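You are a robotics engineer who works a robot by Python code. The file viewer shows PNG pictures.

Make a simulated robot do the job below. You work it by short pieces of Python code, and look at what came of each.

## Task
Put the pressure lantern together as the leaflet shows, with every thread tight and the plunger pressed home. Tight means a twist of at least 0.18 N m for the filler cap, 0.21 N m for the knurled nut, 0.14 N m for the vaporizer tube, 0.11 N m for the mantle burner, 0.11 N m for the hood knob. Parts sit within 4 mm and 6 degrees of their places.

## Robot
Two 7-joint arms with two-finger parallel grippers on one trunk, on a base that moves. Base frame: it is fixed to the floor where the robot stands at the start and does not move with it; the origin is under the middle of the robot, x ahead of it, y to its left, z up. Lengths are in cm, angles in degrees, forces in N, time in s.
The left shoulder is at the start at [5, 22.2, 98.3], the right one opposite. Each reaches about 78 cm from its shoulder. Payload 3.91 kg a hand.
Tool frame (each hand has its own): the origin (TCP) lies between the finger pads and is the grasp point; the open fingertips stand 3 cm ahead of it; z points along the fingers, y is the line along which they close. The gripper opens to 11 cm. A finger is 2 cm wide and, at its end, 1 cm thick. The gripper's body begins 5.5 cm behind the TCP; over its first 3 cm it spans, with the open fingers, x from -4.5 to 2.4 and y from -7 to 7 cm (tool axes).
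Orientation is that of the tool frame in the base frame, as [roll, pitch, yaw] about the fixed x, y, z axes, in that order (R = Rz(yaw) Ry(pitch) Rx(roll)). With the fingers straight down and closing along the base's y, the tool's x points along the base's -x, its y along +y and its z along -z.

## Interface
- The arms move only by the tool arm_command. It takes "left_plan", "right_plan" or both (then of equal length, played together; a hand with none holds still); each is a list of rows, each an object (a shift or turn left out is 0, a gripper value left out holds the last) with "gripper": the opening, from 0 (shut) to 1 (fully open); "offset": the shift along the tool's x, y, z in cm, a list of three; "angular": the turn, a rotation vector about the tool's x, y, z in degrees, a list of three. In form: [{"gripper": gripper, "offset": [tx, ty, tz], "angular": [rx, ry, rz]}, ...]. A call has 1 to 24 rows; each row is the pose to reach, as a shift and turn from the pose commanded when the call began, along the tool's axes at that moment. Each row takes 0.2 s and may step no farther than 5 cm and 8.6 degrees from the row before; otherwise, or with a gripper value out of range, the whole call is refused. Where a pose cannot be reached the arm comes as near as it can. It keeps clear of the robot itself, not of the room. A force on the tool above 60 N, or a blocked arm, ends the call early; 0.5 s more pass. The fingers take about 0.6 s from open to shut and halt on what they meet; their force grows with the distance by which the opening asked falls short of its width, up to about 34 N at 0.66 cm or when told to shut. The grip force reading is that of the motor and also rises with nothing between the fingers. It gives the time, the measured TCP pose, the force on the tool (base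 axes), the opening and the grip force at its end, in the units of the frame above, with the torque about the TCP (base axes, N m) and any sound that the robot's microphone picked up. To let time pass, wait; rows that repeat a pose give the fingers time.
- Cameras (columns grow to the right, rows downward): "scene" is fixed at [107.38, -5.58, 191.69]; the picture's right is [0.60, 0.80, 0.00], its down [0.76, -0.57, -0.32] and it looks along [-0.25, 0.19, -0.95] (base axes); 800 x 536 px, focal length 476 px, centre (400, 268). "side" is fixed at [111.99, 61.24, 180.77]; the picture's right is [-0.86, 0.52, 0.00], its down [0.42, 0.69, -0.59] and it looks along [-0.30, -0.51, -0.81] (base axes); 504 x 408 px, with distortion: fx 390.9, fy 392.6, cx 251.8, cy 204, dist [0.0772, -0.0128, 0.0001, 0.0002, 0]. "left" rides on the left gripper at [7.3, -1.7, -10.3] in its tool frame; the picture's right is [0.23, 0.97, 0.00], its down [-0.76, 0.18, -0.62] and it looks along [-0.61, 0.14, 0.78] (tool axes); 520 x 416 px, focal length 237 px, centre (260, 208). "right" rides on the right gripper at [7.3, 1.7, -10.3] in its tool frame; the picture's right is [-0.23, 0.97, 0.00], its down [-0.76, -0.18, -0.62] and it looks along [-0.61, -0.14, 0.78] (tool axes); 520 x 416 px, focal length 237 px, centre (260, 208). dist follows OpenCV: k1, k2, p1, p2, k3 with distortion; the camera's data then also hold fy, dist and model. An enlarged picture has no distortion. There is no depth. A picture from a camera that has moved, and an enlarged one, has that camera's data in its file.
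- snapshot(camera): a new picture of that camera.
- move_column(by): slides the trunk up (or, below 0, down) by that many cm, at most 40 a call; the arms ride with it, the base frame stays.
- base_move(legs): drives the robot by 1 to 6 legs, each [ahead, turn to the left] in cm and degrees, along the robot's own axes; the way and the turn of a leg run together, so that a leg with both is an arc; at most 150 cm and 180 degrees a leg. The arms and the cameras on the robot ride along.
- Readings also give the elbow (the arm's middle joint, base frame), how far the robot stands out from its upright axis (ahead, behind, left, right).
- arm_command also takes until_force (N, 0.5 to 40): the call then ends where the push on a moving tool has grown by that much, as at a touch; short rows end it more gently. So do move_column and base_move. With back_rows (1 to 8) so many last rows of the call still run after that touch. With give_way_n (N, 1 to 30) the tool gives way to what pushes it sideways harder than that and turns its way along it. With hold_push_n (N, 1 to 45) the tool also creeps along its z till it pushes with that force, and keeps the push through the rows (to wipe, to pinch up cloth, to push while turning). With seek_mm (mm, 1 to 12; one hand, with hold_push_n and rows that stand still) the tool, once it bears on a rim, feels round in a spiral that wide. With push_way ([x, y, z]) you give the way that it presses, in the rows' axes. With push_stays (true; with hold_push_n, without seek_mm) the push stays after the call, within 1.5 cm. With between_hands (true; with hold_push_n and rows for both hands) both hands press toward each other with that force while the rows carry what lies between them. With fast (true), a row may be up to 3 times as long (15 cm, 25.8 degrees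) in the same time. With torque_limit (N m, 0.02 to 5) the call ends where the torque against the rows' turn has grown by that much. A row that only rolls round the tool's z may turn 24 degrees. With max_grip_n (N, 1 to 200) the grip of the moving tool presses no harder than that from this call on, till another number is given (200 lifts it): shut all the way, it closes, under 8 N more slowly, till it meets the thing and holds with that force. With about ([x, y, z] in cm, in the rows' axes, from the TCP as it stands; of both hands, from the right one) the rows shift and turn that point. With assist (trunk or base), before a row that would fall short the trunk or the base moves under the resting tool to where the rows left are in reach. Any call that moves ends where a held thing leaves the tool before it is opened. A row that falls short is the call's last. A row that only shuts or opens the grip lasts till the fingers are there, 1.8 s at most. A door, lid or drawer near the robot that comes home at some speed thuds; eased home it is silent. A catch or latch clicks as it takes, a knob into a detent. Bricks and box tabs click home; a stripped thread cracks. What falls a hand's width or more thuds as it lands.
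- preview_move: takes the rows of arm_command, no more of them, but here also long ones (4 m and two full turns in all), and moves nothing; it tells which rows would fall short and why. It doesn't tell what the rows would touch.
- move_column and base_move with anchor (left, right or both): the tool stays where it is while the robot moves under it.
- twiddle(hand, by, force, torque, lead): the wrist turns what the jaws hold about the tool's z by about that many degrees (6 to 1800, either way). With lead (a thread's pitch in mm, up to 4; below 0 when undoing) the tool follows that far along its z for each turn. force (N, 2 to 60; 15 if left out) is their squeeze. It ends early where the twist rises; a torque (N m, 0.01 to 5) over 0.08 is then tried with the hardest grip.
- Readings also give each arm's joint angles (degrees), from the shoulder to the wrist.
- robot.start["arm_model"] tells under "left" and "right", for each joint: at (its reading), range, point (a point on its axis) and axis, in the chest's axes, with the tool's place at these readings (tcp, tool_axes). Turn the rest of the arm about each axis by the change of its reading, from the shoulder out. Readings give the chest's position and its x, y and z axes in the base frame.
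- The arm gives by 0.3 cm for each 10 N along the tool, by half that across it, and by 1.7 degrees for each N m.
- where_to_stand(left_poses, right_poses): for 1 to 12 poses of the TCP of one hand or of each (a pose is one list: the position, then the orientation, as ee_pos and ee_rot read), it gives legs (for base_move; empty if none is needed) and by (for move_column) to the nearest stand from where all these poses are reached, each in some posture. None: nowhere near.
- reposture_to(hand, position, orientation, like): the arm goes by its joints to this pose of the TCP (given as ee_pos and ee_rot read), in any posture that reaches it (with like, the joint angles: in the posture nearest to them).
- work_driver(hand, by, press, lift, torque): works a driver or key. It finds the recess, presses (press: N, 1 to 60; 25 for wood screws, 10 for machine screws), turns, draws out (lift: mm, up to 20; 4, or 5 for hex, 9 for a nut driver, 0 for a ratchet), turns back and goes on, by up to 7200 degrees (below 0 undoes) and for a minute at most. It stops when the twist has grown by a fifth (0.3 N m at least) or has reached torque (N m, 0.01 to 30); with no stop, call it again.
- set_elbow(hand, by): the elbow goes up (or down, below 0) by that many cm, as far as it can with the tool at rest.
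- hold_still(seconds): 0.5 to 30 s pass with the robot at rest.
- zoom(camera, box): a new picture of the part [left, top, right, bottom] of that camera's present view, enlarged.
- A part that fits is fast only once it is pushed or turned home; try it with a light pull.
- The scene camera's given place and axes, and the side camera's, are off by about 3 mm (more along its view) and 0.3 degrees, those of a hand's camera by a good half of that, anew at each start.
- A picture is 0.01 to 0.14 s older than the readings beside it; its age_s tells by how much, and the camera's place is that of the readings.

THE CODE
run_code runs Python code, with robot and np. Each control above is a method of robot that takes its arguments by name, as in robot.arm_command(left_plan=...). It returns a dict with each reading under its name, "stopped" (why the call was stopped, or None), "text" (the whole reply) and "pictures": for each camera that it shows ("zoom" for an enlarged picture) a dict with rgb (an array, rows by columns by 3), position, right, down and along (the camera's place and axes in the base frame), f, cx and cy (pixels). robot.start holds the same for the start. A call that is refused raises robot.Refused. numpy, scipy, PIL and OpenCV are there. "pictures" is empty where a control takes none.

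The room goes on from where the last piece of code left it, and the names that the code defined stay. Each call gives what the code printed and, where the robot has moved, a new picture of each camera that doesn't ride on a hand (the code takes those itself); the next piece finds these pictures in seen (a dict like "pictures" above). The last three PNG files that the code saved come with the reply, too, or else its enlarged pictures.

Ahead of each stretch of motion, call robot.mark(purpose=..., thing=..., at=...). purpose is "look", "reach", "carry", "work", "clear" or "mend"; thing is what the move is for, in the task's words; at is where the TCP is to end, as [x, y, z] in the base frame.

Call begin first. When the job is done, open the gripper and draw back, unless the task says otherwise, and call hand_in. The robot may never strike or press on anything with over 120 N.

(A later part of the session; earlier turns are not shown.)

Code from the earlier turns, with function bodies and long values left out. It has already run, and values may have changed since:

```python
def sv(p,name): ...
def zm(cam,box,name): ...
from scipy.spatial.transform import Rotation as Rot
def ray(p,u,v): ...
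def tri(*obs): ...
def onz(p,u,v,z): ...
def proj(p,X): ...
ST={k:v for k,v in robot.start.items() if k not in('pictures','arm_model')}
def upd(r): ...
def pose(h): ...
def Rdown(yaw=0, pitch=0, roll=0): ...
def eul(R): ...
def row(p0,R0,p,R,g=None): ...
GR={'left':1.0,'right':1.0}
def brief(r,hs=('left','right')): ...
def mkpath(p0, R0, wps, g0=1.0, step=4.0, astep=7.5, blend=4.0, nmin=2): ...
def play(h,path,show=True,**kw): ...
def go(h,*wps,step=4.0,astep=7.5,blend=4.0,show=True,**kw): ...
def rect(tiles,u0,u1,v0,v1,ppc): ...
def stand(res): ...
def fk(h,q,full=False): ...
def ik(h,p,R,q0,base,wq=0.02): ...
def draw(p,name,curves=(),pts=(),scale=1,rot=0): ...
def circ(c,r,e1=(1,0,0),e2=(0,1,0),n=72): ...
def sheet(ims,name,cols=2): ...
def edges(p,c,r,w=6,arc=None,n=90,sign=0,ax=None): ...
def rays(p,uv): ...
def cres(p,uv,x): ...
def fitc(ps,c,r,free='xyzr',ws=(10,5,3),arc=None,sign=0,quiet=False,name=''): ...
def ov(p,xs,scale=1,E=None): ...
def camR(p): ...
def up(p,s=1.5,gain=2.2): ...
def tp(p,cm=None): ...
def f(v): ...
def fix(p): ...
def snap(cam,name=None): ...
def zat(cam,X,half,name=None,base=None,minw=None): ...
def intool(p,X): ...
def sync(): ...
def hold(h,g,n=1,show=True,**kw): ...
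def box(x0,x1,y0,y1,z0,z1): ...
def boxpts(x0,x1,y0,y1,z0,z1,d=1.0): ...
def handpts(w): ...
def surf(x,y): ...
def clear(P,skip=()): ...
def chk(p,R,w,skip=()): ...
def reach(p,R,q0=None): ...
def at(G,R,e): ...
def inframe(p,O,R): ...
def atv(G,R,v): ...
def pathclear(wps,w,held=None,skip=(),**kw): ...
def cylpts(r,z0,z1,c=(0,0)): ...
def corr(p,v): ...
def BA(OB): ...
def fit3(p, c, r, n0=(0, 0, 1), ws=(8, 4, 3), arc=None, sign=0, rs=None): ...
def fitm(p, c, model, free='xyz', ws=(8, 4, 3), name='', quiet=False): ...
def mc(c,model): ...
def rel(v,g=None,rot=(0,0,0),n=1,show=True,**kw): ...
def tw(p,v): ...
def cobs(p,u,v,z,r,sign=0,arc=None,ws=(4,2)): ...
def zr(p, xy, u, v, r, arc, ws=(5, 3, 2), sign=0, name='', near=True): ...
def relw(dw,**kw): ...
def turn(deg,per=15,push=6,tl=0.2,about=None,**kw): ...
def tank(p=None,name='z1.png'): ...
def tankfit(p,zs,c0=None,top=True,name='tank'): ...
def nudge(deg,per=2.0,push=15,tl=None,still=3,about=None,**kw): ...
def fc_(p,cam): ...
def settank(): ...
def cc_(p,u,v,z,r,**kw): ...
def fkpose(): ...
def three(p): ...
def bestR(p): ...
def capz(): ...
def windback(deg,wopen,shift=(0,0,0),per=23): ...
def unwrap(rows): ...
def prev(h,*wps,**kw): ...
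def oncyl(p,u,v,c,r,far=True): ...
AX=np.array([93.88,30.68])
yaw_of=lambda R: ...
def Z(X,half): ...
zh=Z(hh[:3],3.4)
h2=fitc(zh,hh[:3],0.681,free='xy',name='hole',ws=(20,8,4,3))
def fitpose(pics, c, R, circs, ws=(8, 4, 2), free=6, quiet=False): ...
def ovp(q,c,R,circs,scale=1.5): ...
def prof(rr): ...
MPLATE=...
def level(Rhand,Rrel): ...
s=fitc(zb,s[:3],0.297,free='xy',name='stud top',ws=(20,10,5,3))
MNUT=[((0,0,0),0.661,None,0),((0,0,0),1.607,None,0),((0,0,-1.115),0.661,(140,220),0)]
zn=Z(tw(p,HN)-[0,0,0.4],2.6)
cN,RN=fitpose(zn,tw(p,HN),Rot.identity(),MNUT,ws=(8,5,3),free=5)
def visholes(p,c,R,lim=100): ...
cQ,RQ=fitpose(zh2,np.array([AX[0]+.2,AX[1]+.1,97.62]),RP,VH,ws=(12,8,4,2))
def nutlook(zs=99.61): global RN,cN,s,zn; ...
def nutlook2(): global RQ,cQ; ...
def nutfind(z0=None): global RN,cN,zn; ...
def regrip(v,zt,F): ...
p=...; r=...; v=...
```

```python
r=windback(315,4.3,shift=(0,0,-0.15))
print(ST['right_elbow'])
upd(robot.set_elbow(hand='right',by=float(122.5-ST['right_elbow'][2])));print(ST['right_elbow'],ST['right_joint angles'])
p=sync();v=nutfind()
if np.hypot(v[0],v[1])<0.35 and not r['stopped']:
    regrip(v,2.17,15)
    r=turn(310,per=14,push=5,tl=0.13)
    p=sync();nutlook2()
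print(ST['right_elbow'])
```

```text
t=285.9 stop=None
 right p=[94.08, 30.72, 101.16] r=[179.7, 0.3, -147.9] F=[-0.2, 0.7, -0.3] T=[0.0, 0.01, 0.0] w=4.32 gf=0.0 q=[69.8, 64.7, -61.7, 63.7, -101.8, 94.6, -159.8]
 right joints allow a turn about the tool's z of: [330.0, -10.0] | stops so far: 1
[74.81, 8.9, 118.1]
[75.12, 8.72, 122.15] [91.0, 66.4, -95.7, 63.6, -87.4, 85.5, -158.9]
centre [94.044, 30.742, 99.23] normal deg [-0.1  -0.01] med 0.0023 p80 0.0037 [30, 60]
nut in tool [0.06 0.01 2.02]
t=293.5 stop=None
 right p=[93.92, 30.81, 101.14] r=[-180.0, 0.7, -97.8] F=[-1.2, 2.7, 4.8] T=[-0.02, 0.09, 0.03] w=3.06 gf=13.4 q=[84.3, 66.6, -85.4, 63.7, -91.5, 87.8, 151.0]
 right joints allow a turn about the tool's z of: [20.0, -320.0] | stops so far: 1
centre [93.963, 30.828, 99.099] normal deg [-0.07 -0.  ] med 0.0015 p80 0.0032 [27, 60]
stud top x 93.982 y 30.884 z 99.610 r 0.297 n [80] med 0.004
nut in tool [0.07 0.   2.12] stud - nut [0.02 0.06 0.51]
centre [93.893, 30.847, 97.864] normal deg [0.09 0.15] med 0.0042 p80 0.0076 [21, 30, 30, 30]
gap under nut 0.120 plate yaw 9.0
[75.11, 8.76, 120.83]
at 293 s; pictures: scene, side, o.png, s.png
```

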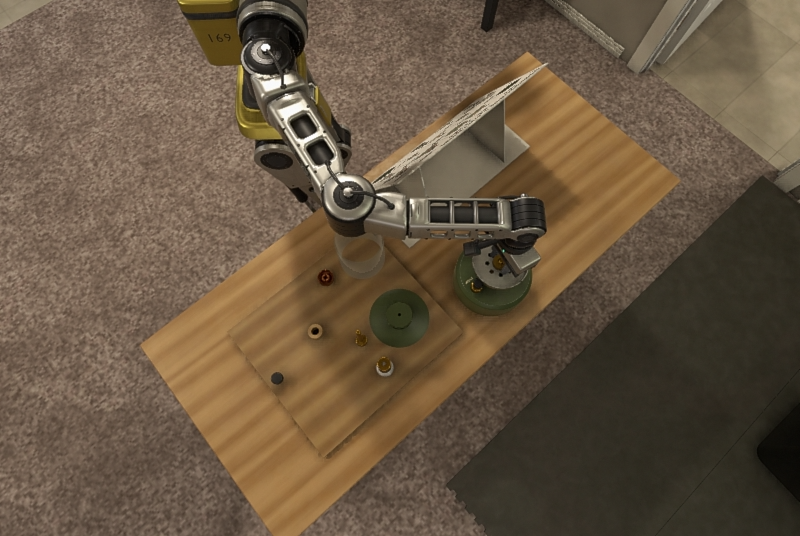

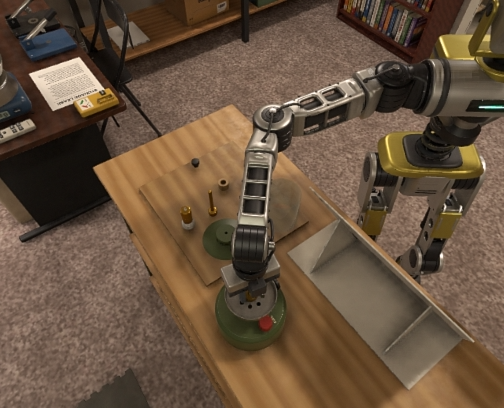

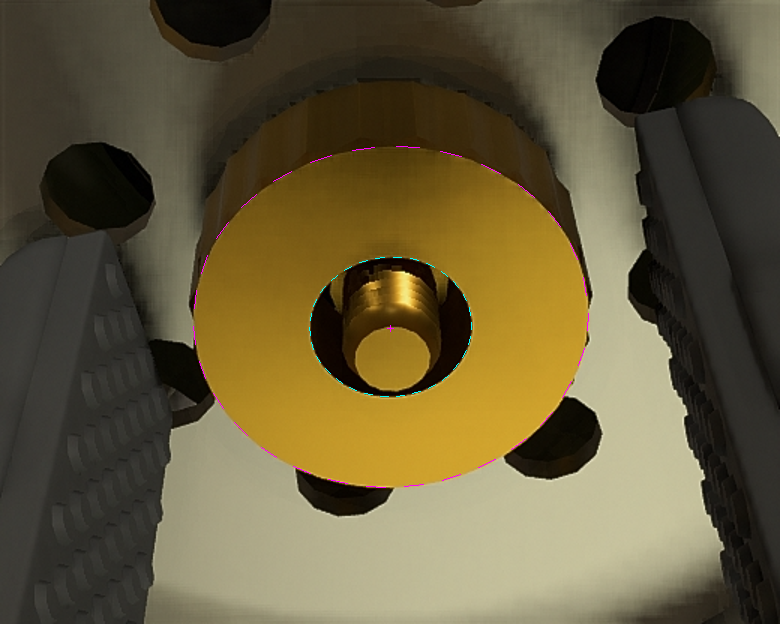

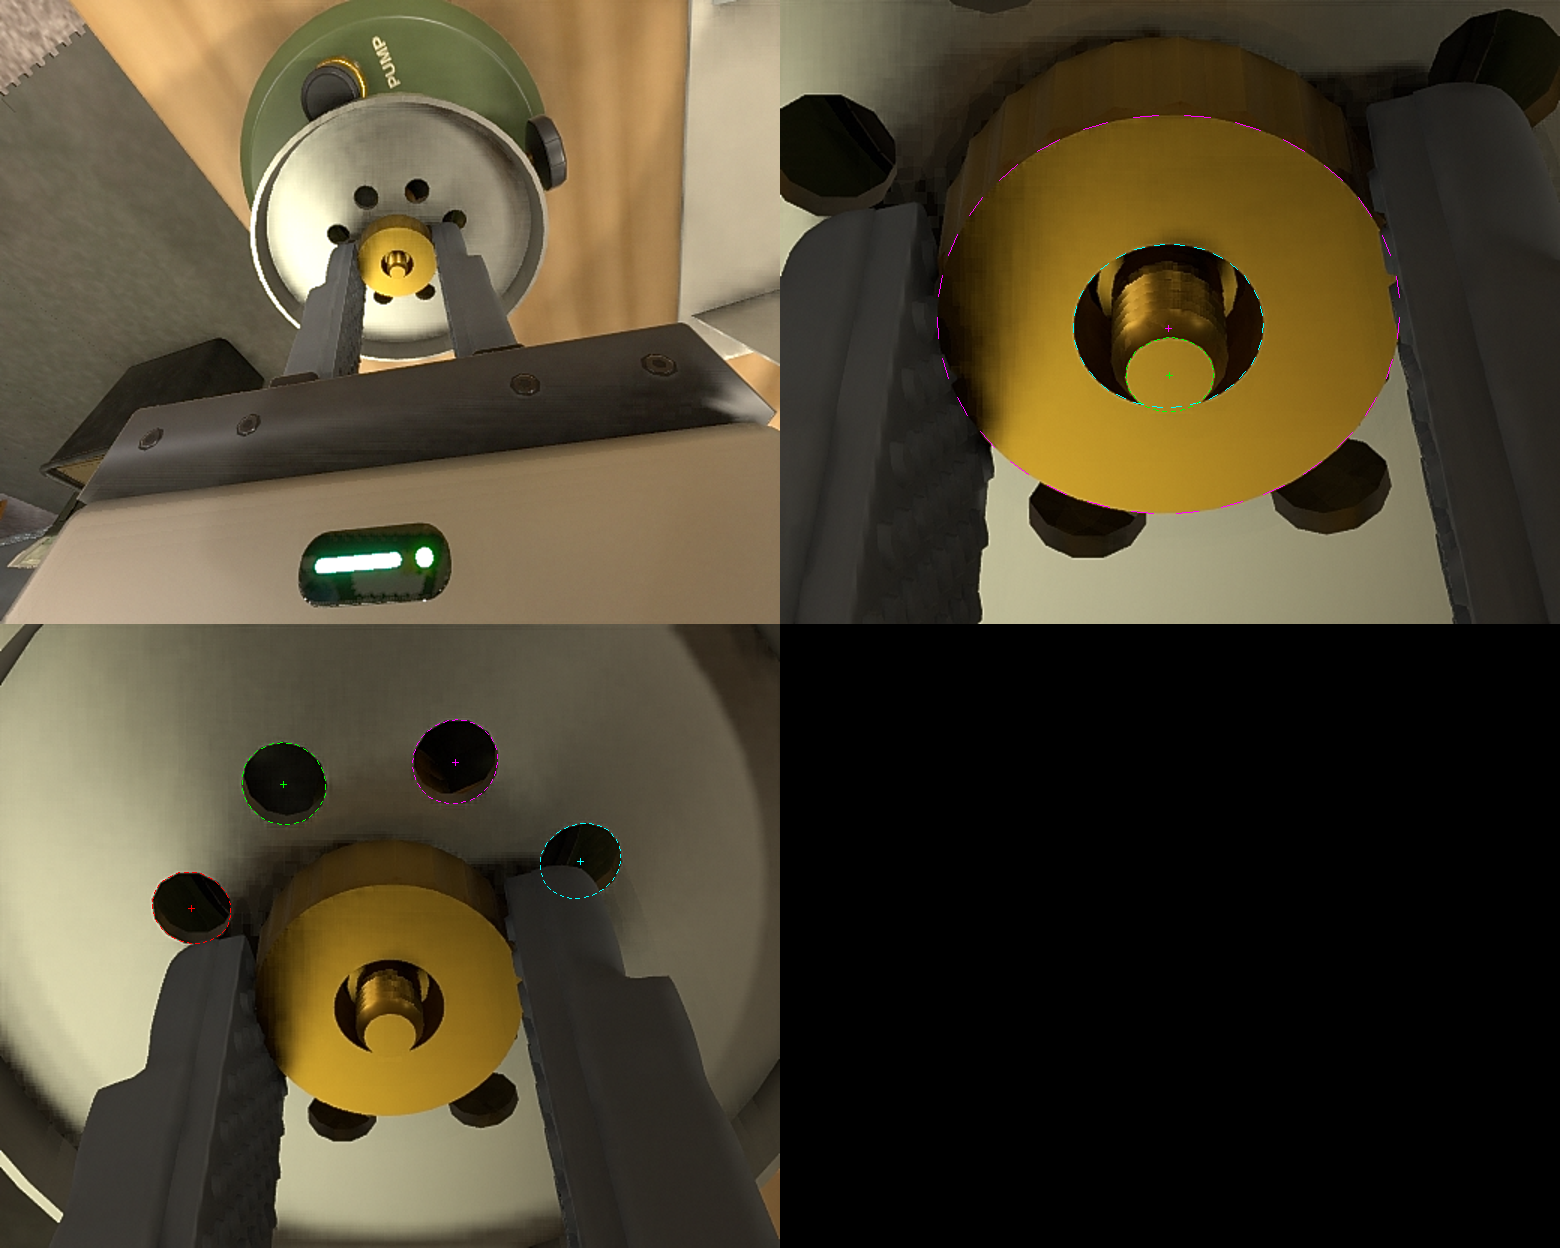

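```python
r=windback(315,4.3,shift=(0,0,-0.25))
p=sync();v=nutfind()
if np.hypot(v[0],v[1])<0.35 and not r['stopped']:
    regrip(v,2.17,18)
    r=turn(180,per=12,push=6,tl=0.13)
    if not r['stopped']:
        p=sync();nutlook2()
        r=turn(135,per=6,push=6,tl=0.13)
    p=sync();nutlook2()
print(ST['right_elbow'])
```

```text
t=297.0 stop=None
 right p=[94.1, 30.68, 101.09] r=[179.9, 0.3, -142.8] F=[0.2, 1.0, -0.5] T=[0.01, 0.0, 0.01] w=4.25 gf=0.1 q=[84.8, 66.5, -85.6, 63.8, -91.7, 88.4, -164.0]
 right joints allow a turn about the tool's z of: [330.0, 0.0] | stops so far: 1
centre [93.947, 30.729, 99.042] normal deg [-0.21 -0.07] med 0.0019 p80 0.0036 [30, 60]
nut in tool [-0.    0.03  2.15]
t=301.6 stop=None
 right p=[93.95, 30.77, 101.04] r=[-179.9, -0.3, 37.0] F=[-1.9, -1.1, 5.5] T=[-0.05, 0.04, 0.02] w=3.15 gf=16.3 q=[80.5, 66.3, -79.2, 63.8, -94.4, 89.9, 16.3]
 right joints allow a turn about the tool's z of: [150.0, -180.0] | stops so far: 1
centre [93.851, 30.667, 98.754] normal deg [ 0.22 -0.12] med 0.0014 p80 0.0026 [27, 59]
stud top x 93.944 y 30.710 z 99.610 r 0.297 n [84] med 0.003
nut in tool [0.01 0.   2.13] stud - nut [0.09 0.04 0.86]
centre [93.833, 30.741, 97.618] normal deg [ 0.16 -0.06] med 0.0044 p80 0.0076 [30, 30, 27, 21]
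gap under nut 0.022 plate yaw 9.1
t=304.2 stop=stopped in row 9 (right hand): the torque grew by the amount asked; the commanded pose is now the measured one
 right p=[94.01, 30.74, 100.86] r=[-179.6, -0.2, -4.8] F=[0.3, 1.0, 0.1] T=[-0.06, 0.01, -0.13] w=3.05 gf=16.0 q=[79.2, 66.3, -77.4, 63.9, -95.1, 90.2, 57.9]
 right joints allow a turn about the tool's z of: [110.0, -230.0] | stops so far: 1 | stopped in row 9 (right hand): the torque grew by the amount asked; the commanded pose is now the measured one
centre [93.874, 30.744, 98.803] normal deg [ 1.09 -8.19] med 0.0043 p80 0.0125 [12, 8]
stud top x 93.708 y 30.773 z 99.610 r 0.297 n [90] med 0.003
nut in tool [0.1  0.02 2.05] stud - nut [-0.17  0.03  0.81]
centre [93.674, 30.823, 97.748] normal deg [ 0.15 -0.11] med 0.0040 p80 0.0073 [30, 25, 16, 30]
gap under nut -0.060 plate yaw 9.1
[74.91, 8.85, 119.82]
at 304 s; pictures: scene, side, o.png, s.png
```

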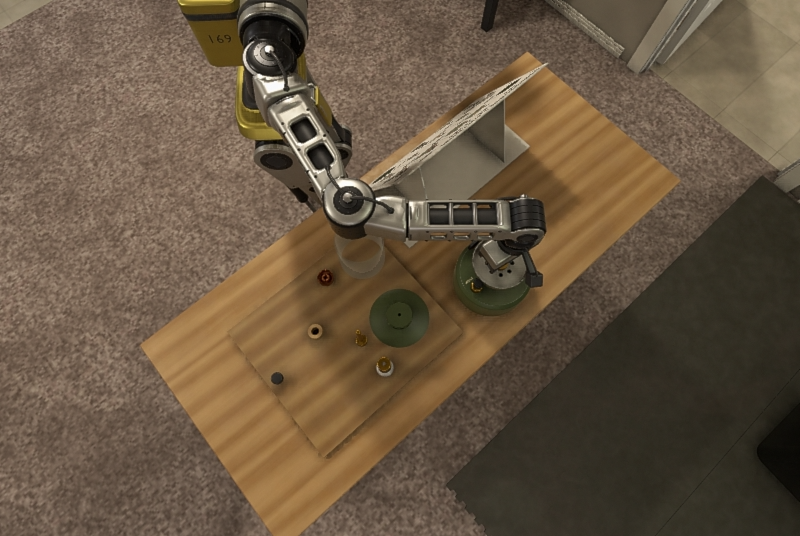

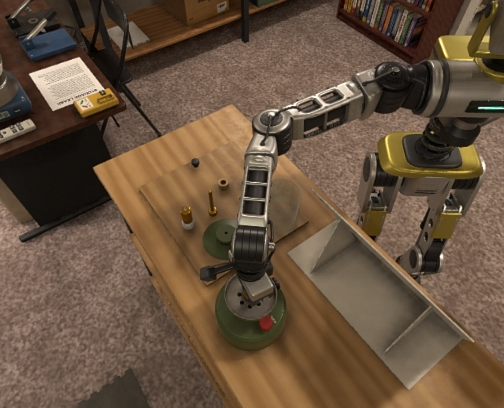

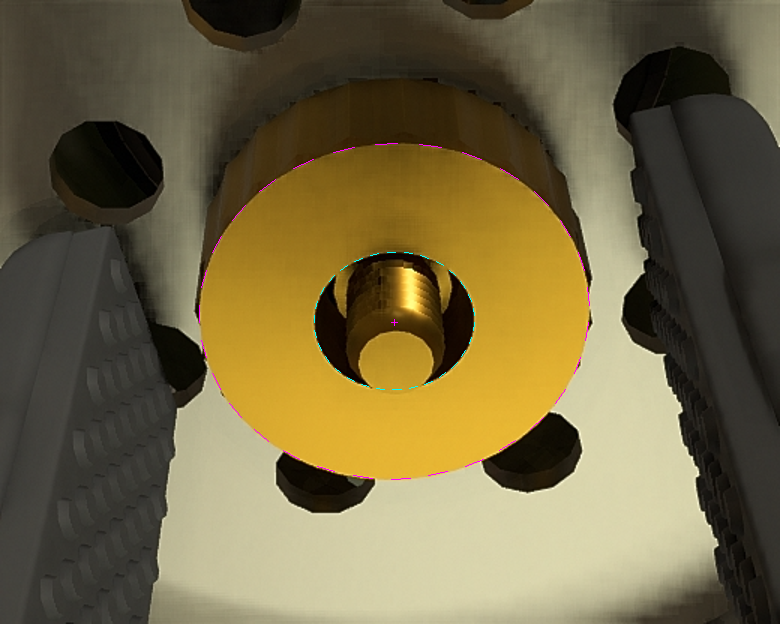

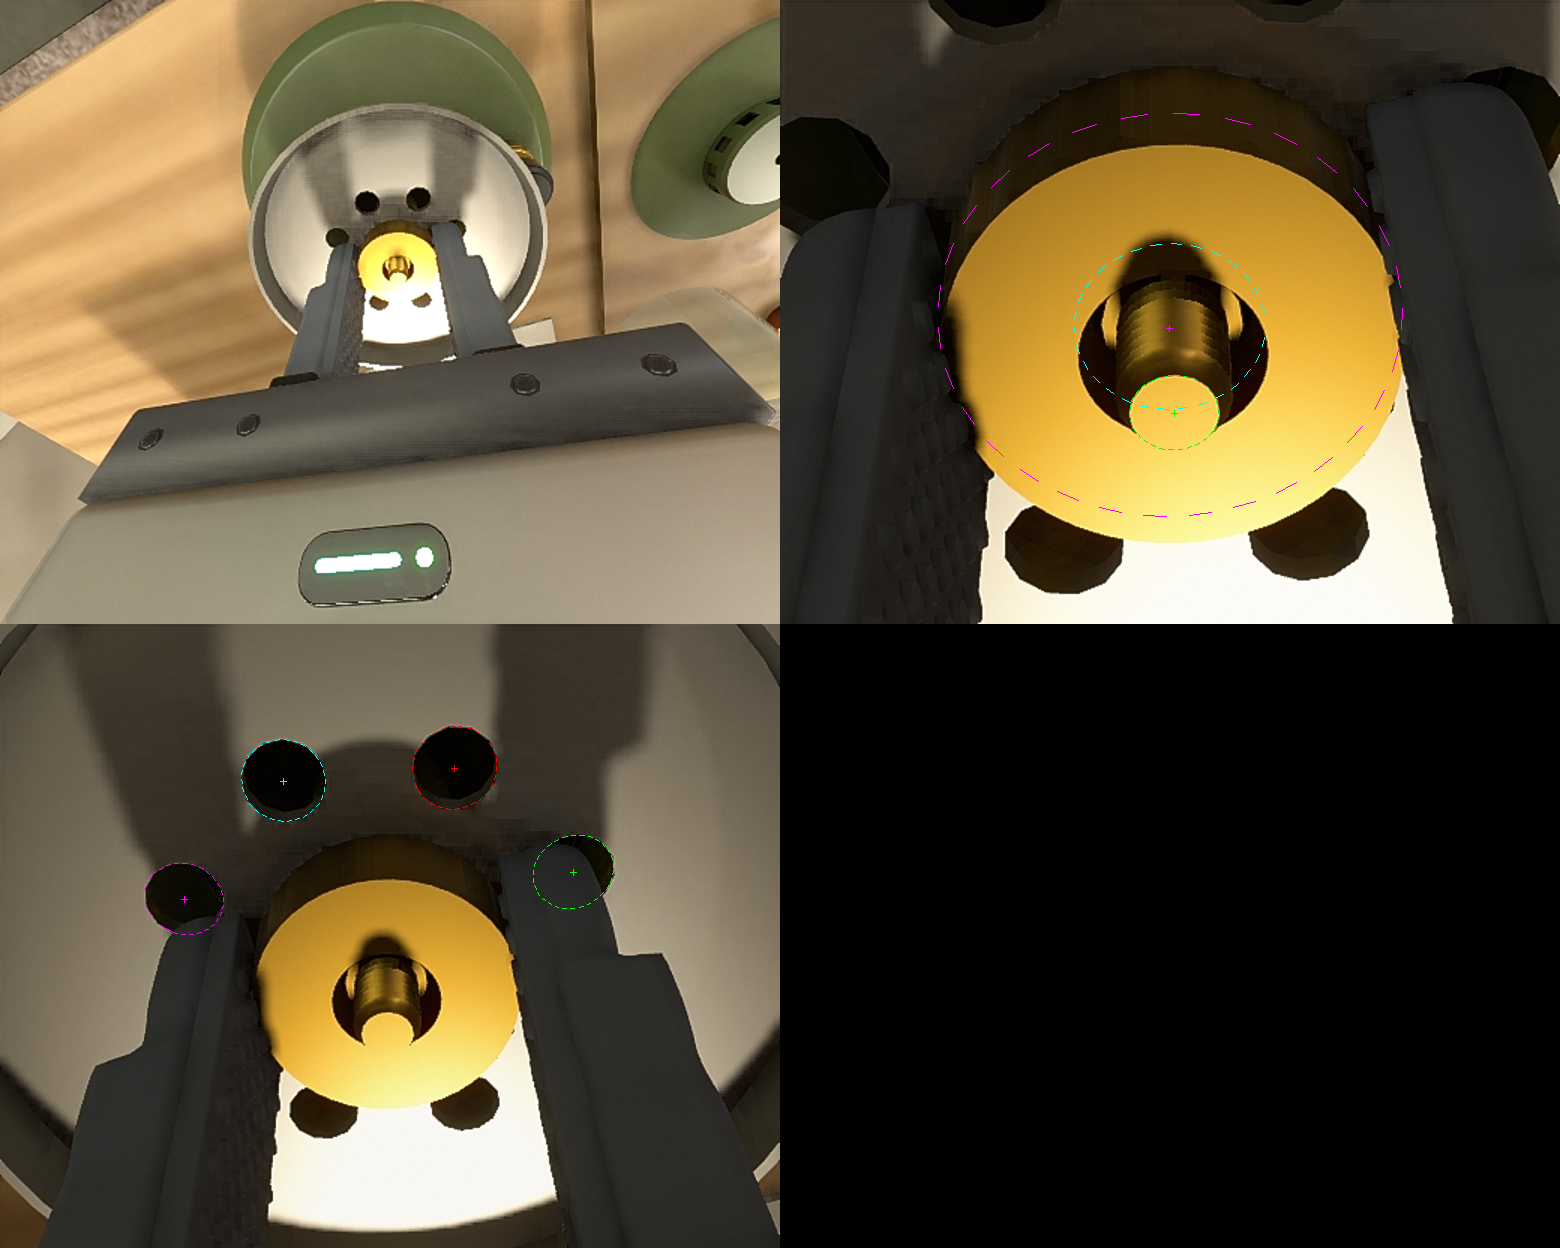

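```python
print(r['text'])
hold('right',0.0,max_grip_n=28)
T0=ST['right_ft_torque'][2]
r=nudge(24,per=2.0,push=14,tl=float(np.clip(0.27-T0,0.2,0.36)),still=2)
p=sync()
HN=np.array([-0.12,0,2.1])
def plateyaw():
    global cQ,RQ
    zh2=Z((*AX,97.6),4)
    VH=visholes(p,AX,RQ,60)
    cQ,RQ=fitpose(zh2,cQ,RQ,VH,ws=(15,8,4,2))
    print('plate yaw %.1f'%RQ.as_euler('zyx',degrees=True)[0])
    sheet([up(p,1.5,1.5),ovp(zh2,cQ,RQ,VH)],'s.png')
plateyaw()
```

```text
time: 304.2
left_ee_pos: [19.17, 72.18, 138.93]
left_ee_rot: [179.9, 50.1, -108.9]
left_wrist_force: [0.1, -0.5, 0.3]
left_ft_torque: [-0.04, -0.03, -0.03]
left_gripper_width: 10.98
left_grip_force: 0.0
left_joint angles: [156.8, 64.4, -105.1, 110.6, -90.6, 96.3, -125.6]
left_elbow: [-9.47, 56.98, 135.09]
right_ee_pos: [94.01, 30.74, 100.86]
right_ee_rot: [-179.6, -0.2, -4.8]
right_wrist_force: [0.3, 1.0, 0.1]
right_ft_torque: [-0.06, 0.01, -0.13]
right_gripper_width: 3.05
right_grip_force: 16.0
right_joint angles: [79.2, 66.3, -77.4, 63.9, -95.1, 90.2, 57.9]
right_elbow: [74.91, 8.85, 119.82]
right joints allow a turn about the tool's z of: [110.0, -230.0]
trunk travel left (down, up): [-46.1, 2.2]
robot x, y, heading: [24.05, 20.6, 56.5]
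stands out: [53.4, 29.3, 54.9, 61.9]
chest position: [24.3, 20.49, 121.82]
chest axes: [[0.5585, 0.8295, 0.0], [-0.8295, 0.5585, 0.0], [0.0, 0.0, 1.0]]
stops so far: 1
stopped in row 9 (right hand): the torque grew by the amount asked; the commanded pose is now the measured one
t=304.6 stop=None
 right p=[94.01, 30.74, 100.86] r=[-179.6, -0.2, -4.5] F=[0.1, -0.6, 0.4] T=[0.01, -0.01, -0.11] w=3.03 gf=26.7 q=[79.2, 66.3, -77.4, 63.8, -95.1, 90.2, 57.6]
 right joints allow a turn about the tool's z of: [110.0, -230.0] | stops so far: 1
t=307.1 yaw -12.5 z 100.85 F [-3.3, -0.4, 1.2] T [-0.1, -0.02, -0.12] w 3.02 26.6 ['stopped in row 5 (right hand): the torque grew by the amount asked; the commanded pose is now the measured one']
centre [93.896, 30.947, 97.853] normal deg [5.9  0.05] med 0.0060 p80 0.0171 [30, 14, 18]
plate yaw 4.1
at 307 s; pictures: scene, side, s.png
```

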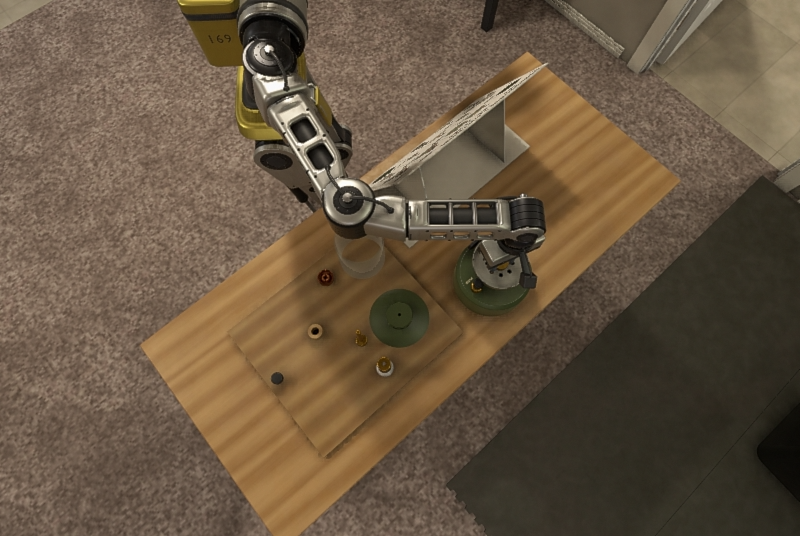

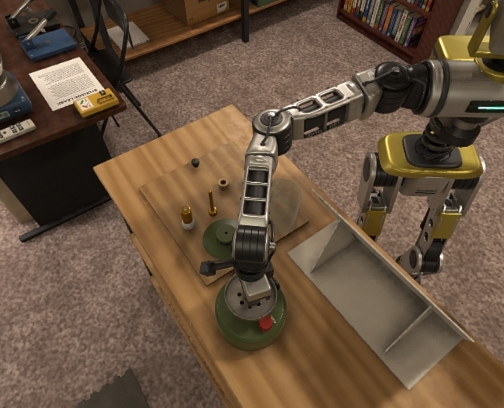

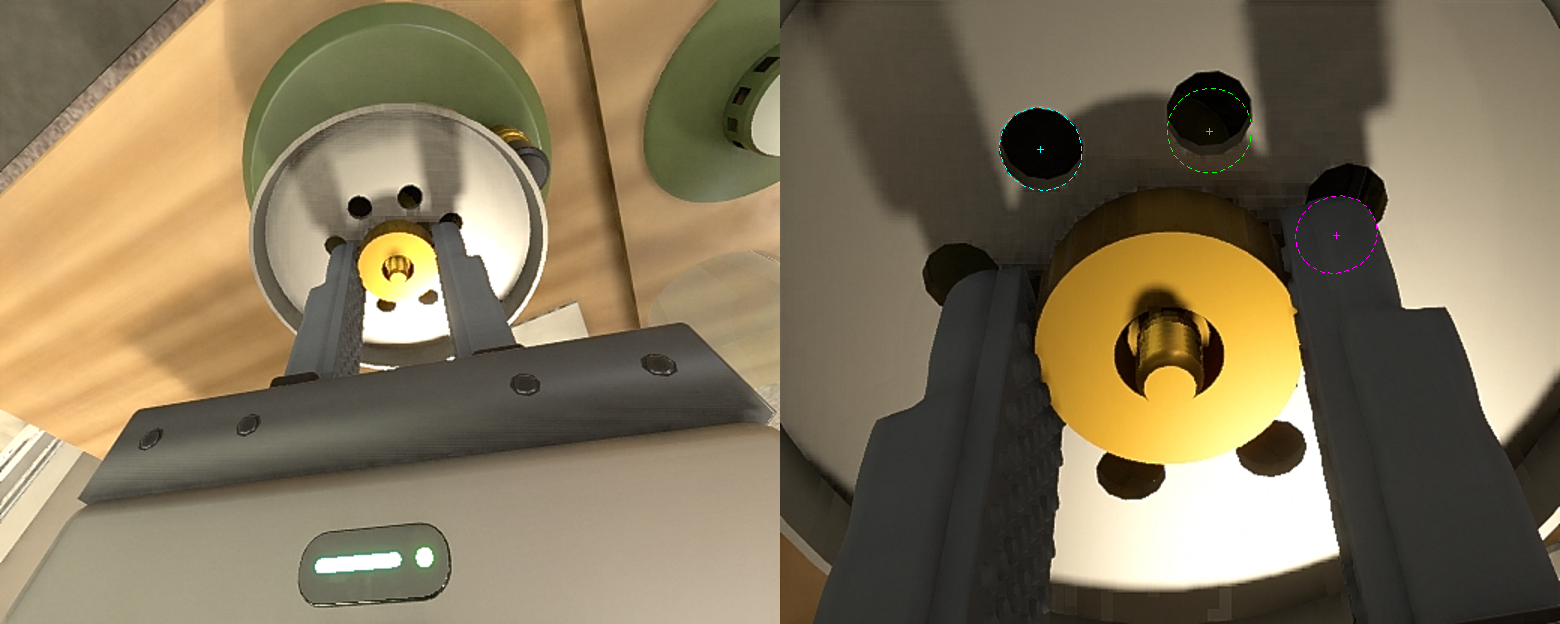

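```python
RQ=Rot.from_euler('z',9.1,degrees=True);cQ=np.array([*tw(p,(-0.13,0,3.2))[:2],97.7])
plateyaw()
r=nudge(4,per=1.0,push=14,tl=0.6,still=3)
print(r['text'].split('stops so far')[-1])
p=sync()
cQ=np.array([*tw(p,(-0.13,0,3.2))[:2],97.7])
plateyaw()
```

```text
centre [93.954, 30.682, 97.696] normal deg [-0.41  0.27] med 0.0044 p80 0.0066 [30, 20, 30]
plate yaw 9.2
t=309.2 yaw -15.8 z 100.85 F [-0.1, -3.4, 12.8] T [-0.11, 0.12, 0.26] w 3.02 26.1 []
: 1
centre [93.872, 30.783, 97.784] normal deg [-0.1   0.19] med 0.0041 p80 0.0069 [30, 21, 30]
plate yaw 9.3
at 309 s; pictures: scene, side, s.png
```

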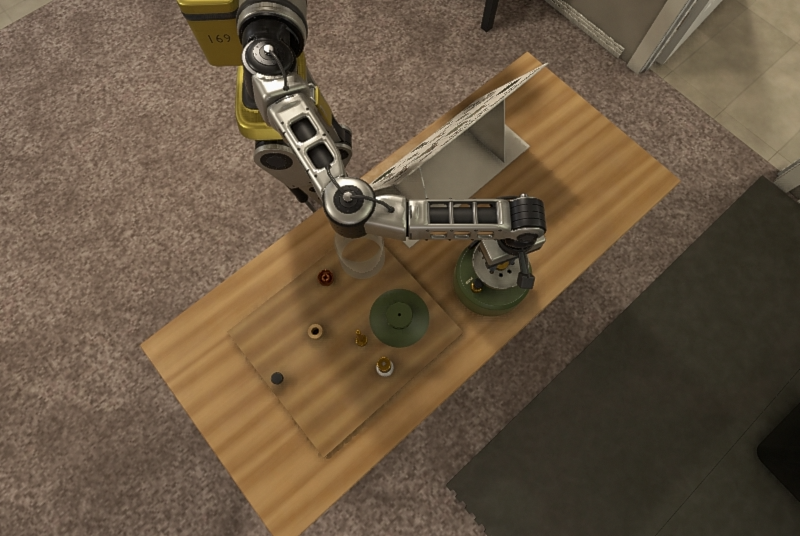

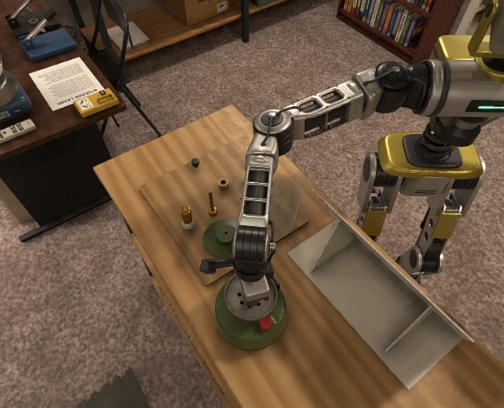

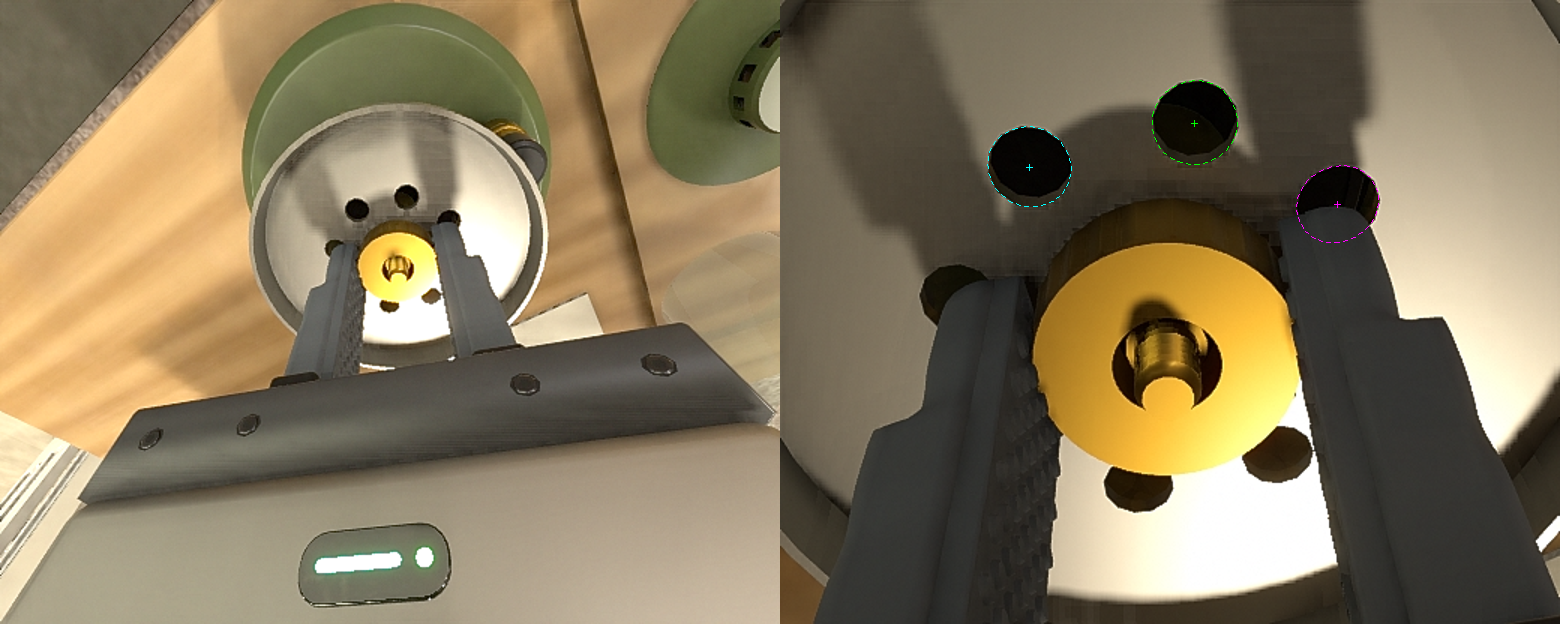

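```python
ct_,Rt_=fitpose(zh,h2[:3],Rot.from_euler('z',9.1,degrees=True),MPLATE,ws=(4,3,2))
def planez(q,c,R,xy):
    c_=intool(q,c);n=q['Rt'].inv().apply(R.apply([0,0,1]))
    return c_[2]-(n[0]*(xy[0]-c_[0])+n[1]*(xy[1]-c_[1]))/n[2]
print('at touch',intool(zh,ct_),[round(planez(zh,ct_,Rt_,xy),3) for xy in[(1,0.8),(-1,0.8),(1,1.6),(-1,1.6)]])
print('now',intool(p,cQ),[round(planez(p,cQ,RQ,xy),3) for xy in[(1,1.6),(-1,1.6),(1,-1.6),(-1,-1.6)]])
HN=np.array([-0.13,0,2.1]);nutlook()
zs1=zat('side',(*AX,98),4.5);zs2=zat('scene',(*AX,98),5)
sheet([up(zn,1.5,2.5),up(zs1,1.5,1.4),up(zs2,1,1.4)],'s.png')
```

```text
centre [90.41, -11.467, 86.122] normal deg [0.01 0.15] med 0.0037 p80 0.0056 [30, 30, 30, 30, 30, 30, 30, 30, 30]
at touch [0.04 5.7  3.13] [np.float64(3.08), np.float64(3.087), np.float64(3.087), np.float64(3.094)]
now [-0.14 -0.03  3.11] [np.float64(3.113), np.float64(3.094), np.float64(3.127), np.float64(3.108)]
centre [93.902, 30.744, 98.932] normal deg [ 0.12 -0.09] med 0.0020 p80 0.0031 [27, 60]
stud top x 93.884 y 30.750 z 99.610 r 0.297 n [70] med 0.003
nut in tool [-0.08 -0.    1.96] stud - nut [-0.02  0.01  0.68]
at 309 s; pictures: s.png
```

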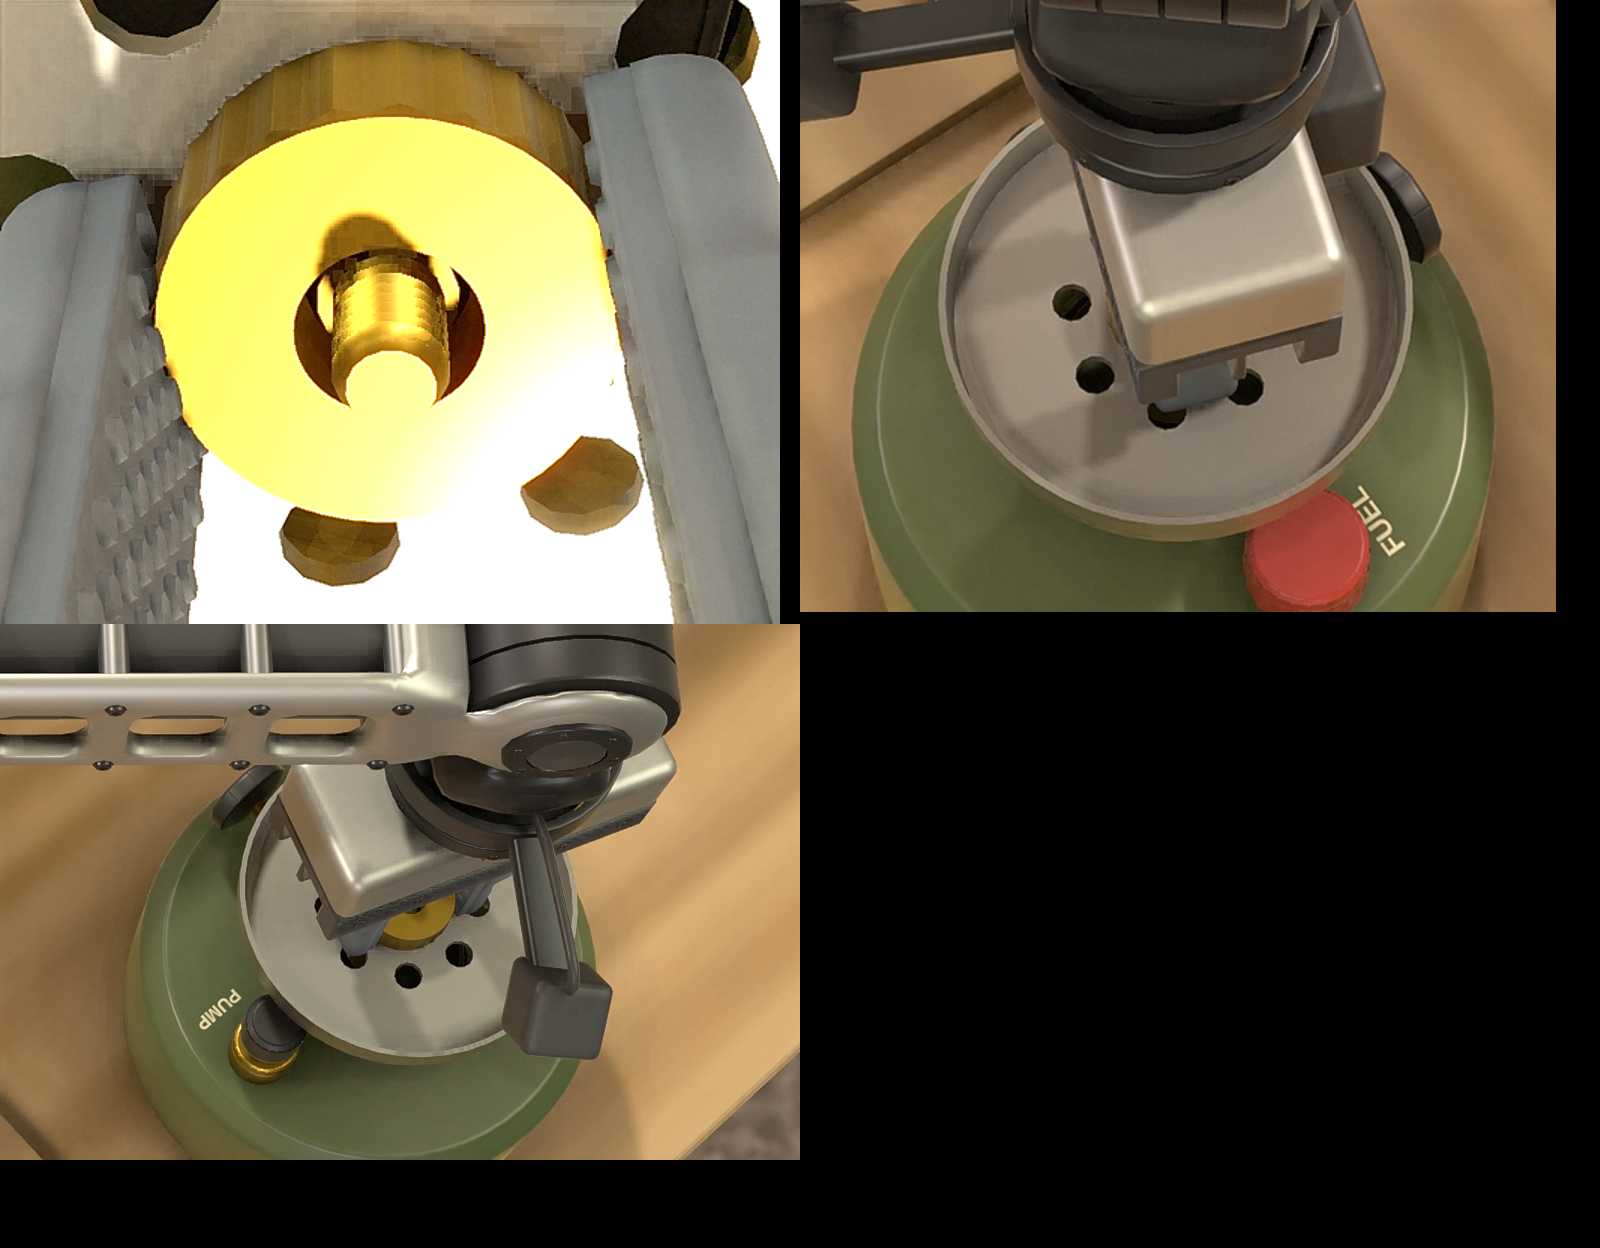

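```python
r=upd(robot.arm_command(right_plan=[{'offset':[0,0,-0.5]},{'offset':[-0.05,0,-0.9],'gripper':3.8/11},{'offset':[-0.05,0,-0.9],'gripper':3.8/11}]));GR['right']=3.8/11;brief(r,('right',))
p=sync();v=nutfind()
```

```text
t=310.0 stop=None
 right p=[94.11, 30.87, 100.93] r=[180.0, -0.7, -16.1] F=[-0.9, -0.5, 0.6] T=[-0.02, -0.01, 0.0] w=3.84 gf=0.0 q=[79.1, 65.9, -76.9, 63.6, -95.9, 90.6, 69.3]
 right joints allow a turn about the tool's z of: [100.0, -240.0] | stops so far: 1
centre [94.027, 30.789, 98.886] normal deg [ 0.21 -0.09] med 0.0020 p80 0.0036 [26, 60]
nut in tool [-0.17  0.04  2.07]
at 310 s; pictures: scene, side, o.png
```

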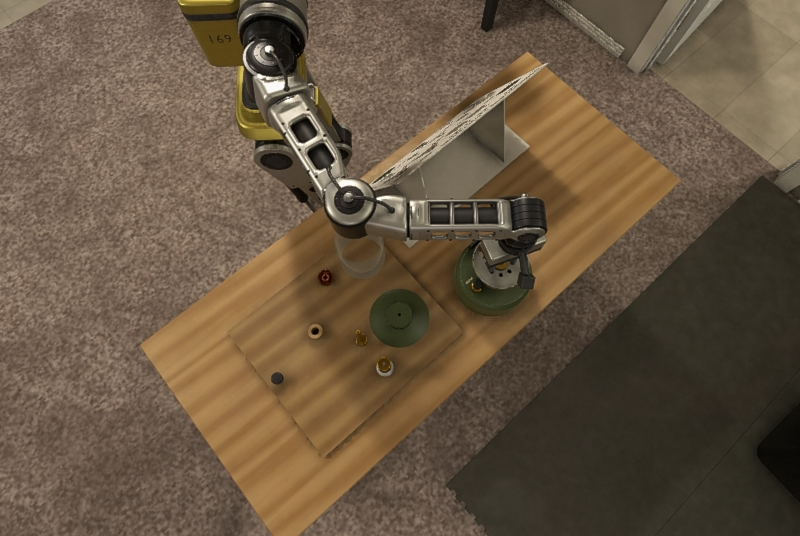

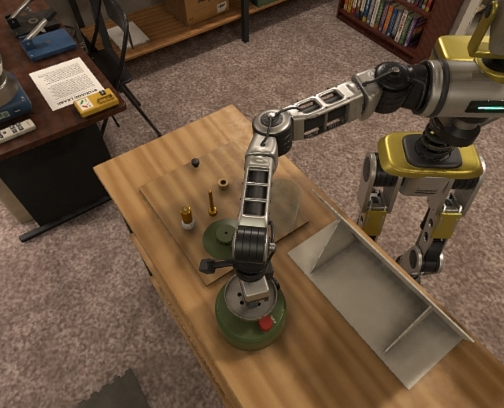

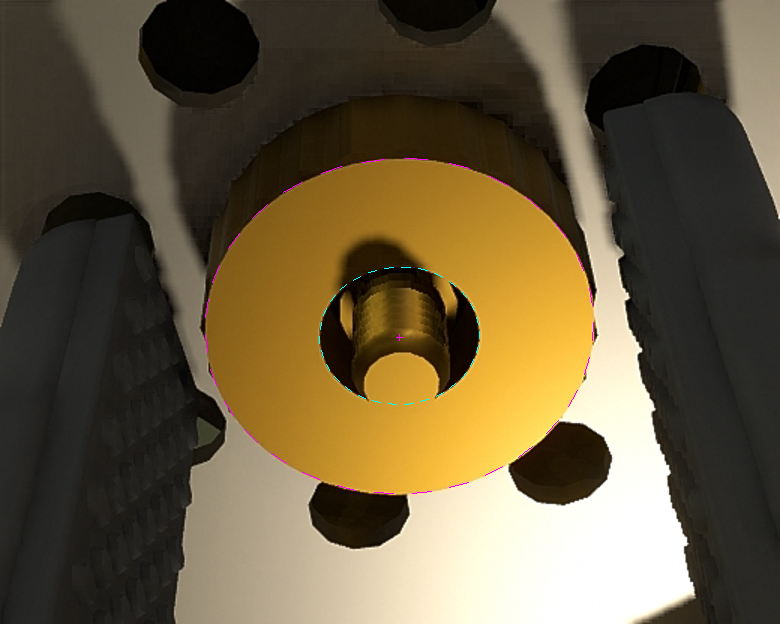

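```python
def regrip(v,zt,F):
    o=[float(v[0]),float(v[1]),float(np.clip(v[2]-zt,-0.6,0.6))]
    rows=[{'offset':o}]*(2 if np.linalg.norm(o)>0.15 else 1)+[{'offset':o,'gripper':0.0}]
    r=upd(robot.arm_command(right_plan=rows,max_grip_n=F));GR['right']=0.0;return r
r=regrip(v,2.33,32);brief(r,('right',))
p=sync();v=nutfind()
r=nudge(4,per=1.0,push=10,tl=0.45,still=3)
p=sync();v=nutfind()
cQ=np.array([cN[0],cN[1],cN[2]-1.13]);plateyaw()
```

```text
t=311.1 stop=None
 right p=[93.92, 30.75, 101.27] r=[180.0, -0.7, -16.2] F=[-0.9, -2.3, 0.3] T=[0.12, 0.05, 0.03] w=3.02 gf=34.0 q=[79.3, 66.1, -76.8, 64.2, -95.9, 91.0, 69.9]
 right joints allow a turn about the tool's z of: [100.0, -240.0] | stops so far: 1
centre [93.813, 30.887, 98.843] normal deg [ 0.19 -0.03] med 0.0022 p80 0.0042 [27, 60]
nut in tool [ 0.02 -0.    2.32]
t=313.8 yaw -19.5 z 101.23 F [0.8, -1.9, 9.6] T [-0.07, -0.04, 0.37] w 3.0 33.9 []
centre [93.923, 30.812, 98.767] normal deg [ 0.15 -0.05] med 0.0021 p80 0.0041 [27, 60]
nut in tool [ 0.04 -0.    2.29]
centre [93.895, 30.85, 97.616] normal deg [-0.39  0.18] med 0.0044 p80 0.0084 [30, 30, 30]
plate yaw 8.8
at 314 s; pictures: scene, side, o.png, s.png
```

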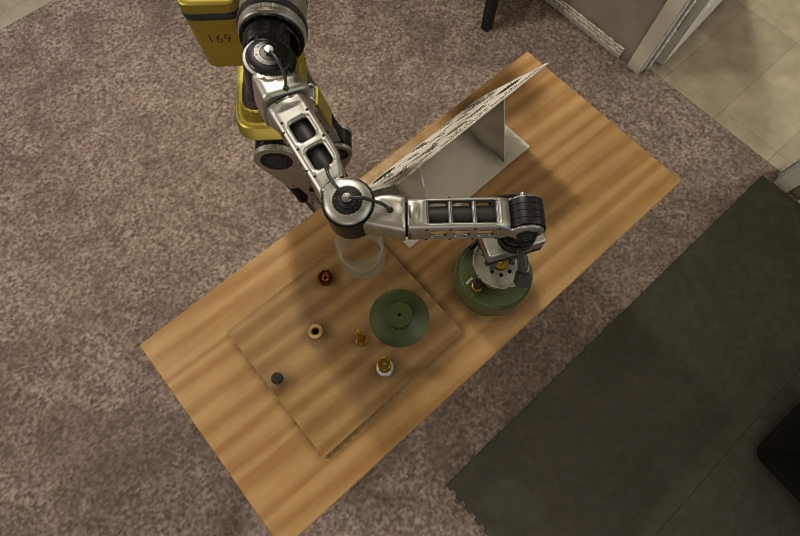

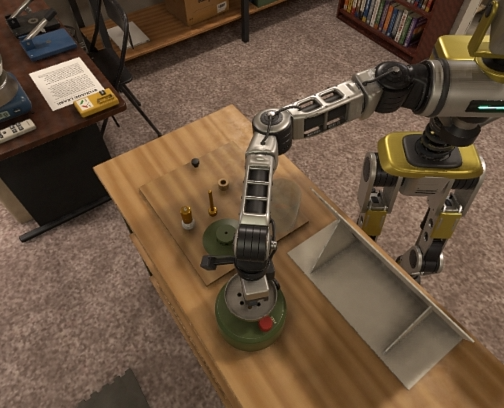

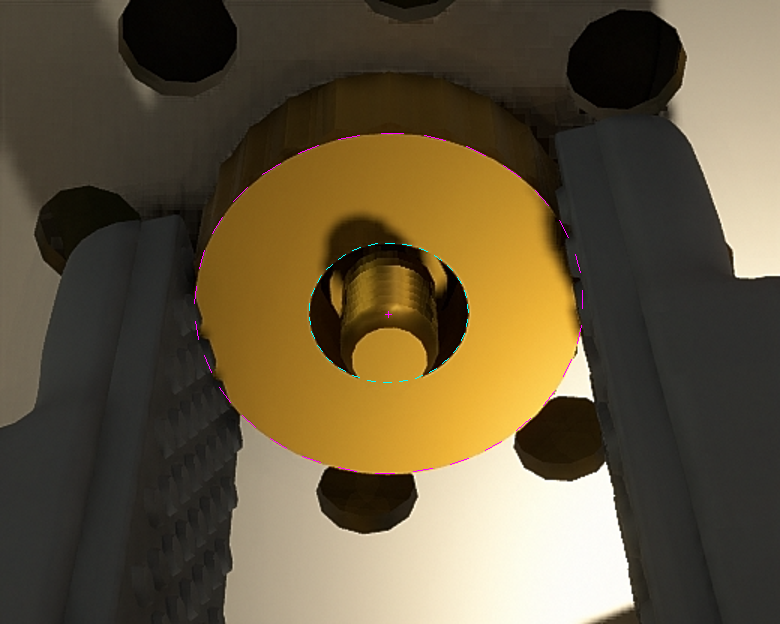

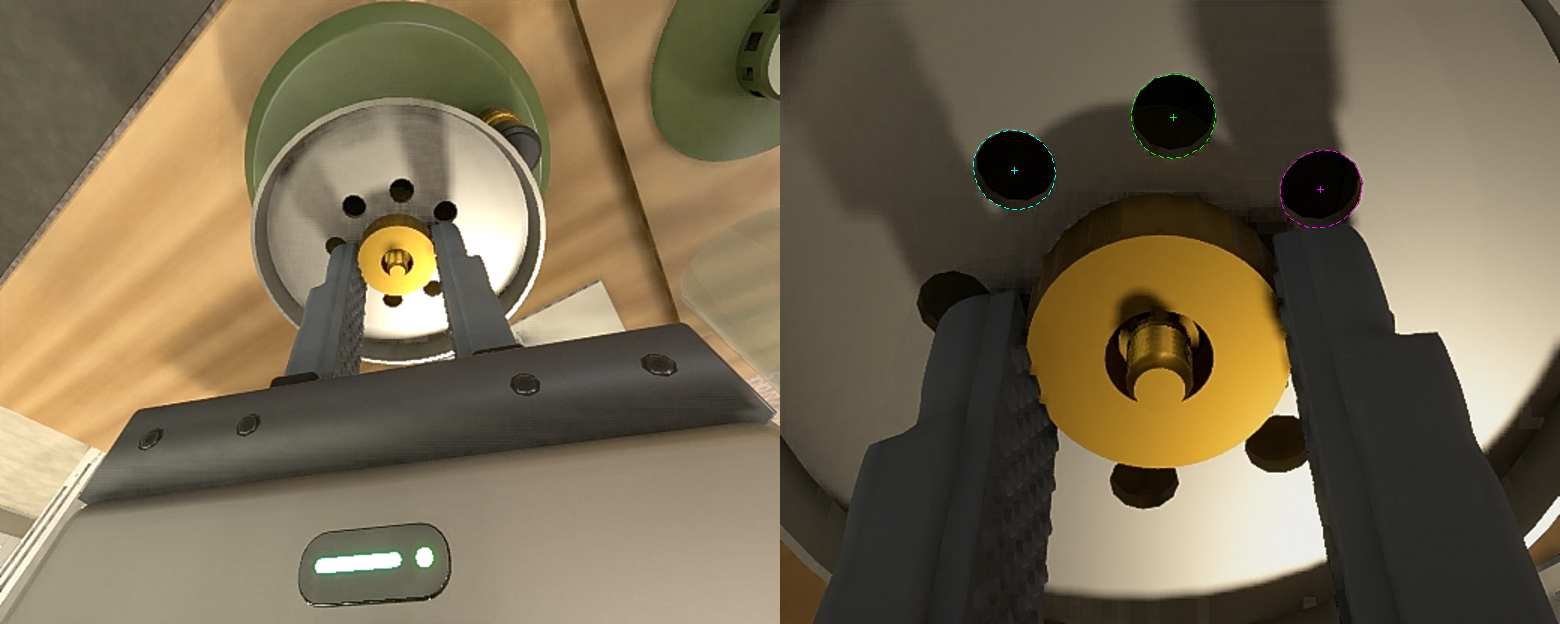

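```python
ims=[]
for cam in('side','scene'):
    ims.append(up(zat(cam,(87.73,-1.23,91),6.5),1.4 if cam=='side' else 1,1.3))
    ims.append(up(zat(cam,(95.75,-0.66,90.3),6),1.4 if cam=='side' else 1,1.3))
sheet(ims,'s.png')
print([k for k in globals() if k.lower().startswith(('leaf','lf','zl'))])
import os;print(os.listdir('.')[:80])
```

```text
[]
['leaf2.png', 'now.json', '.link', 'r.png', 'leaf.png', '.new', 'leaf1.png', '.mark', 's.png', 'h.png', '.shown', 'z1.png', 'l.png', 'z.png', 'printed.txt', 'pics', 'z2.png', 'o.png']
at 314 s; pictures: s.png
```

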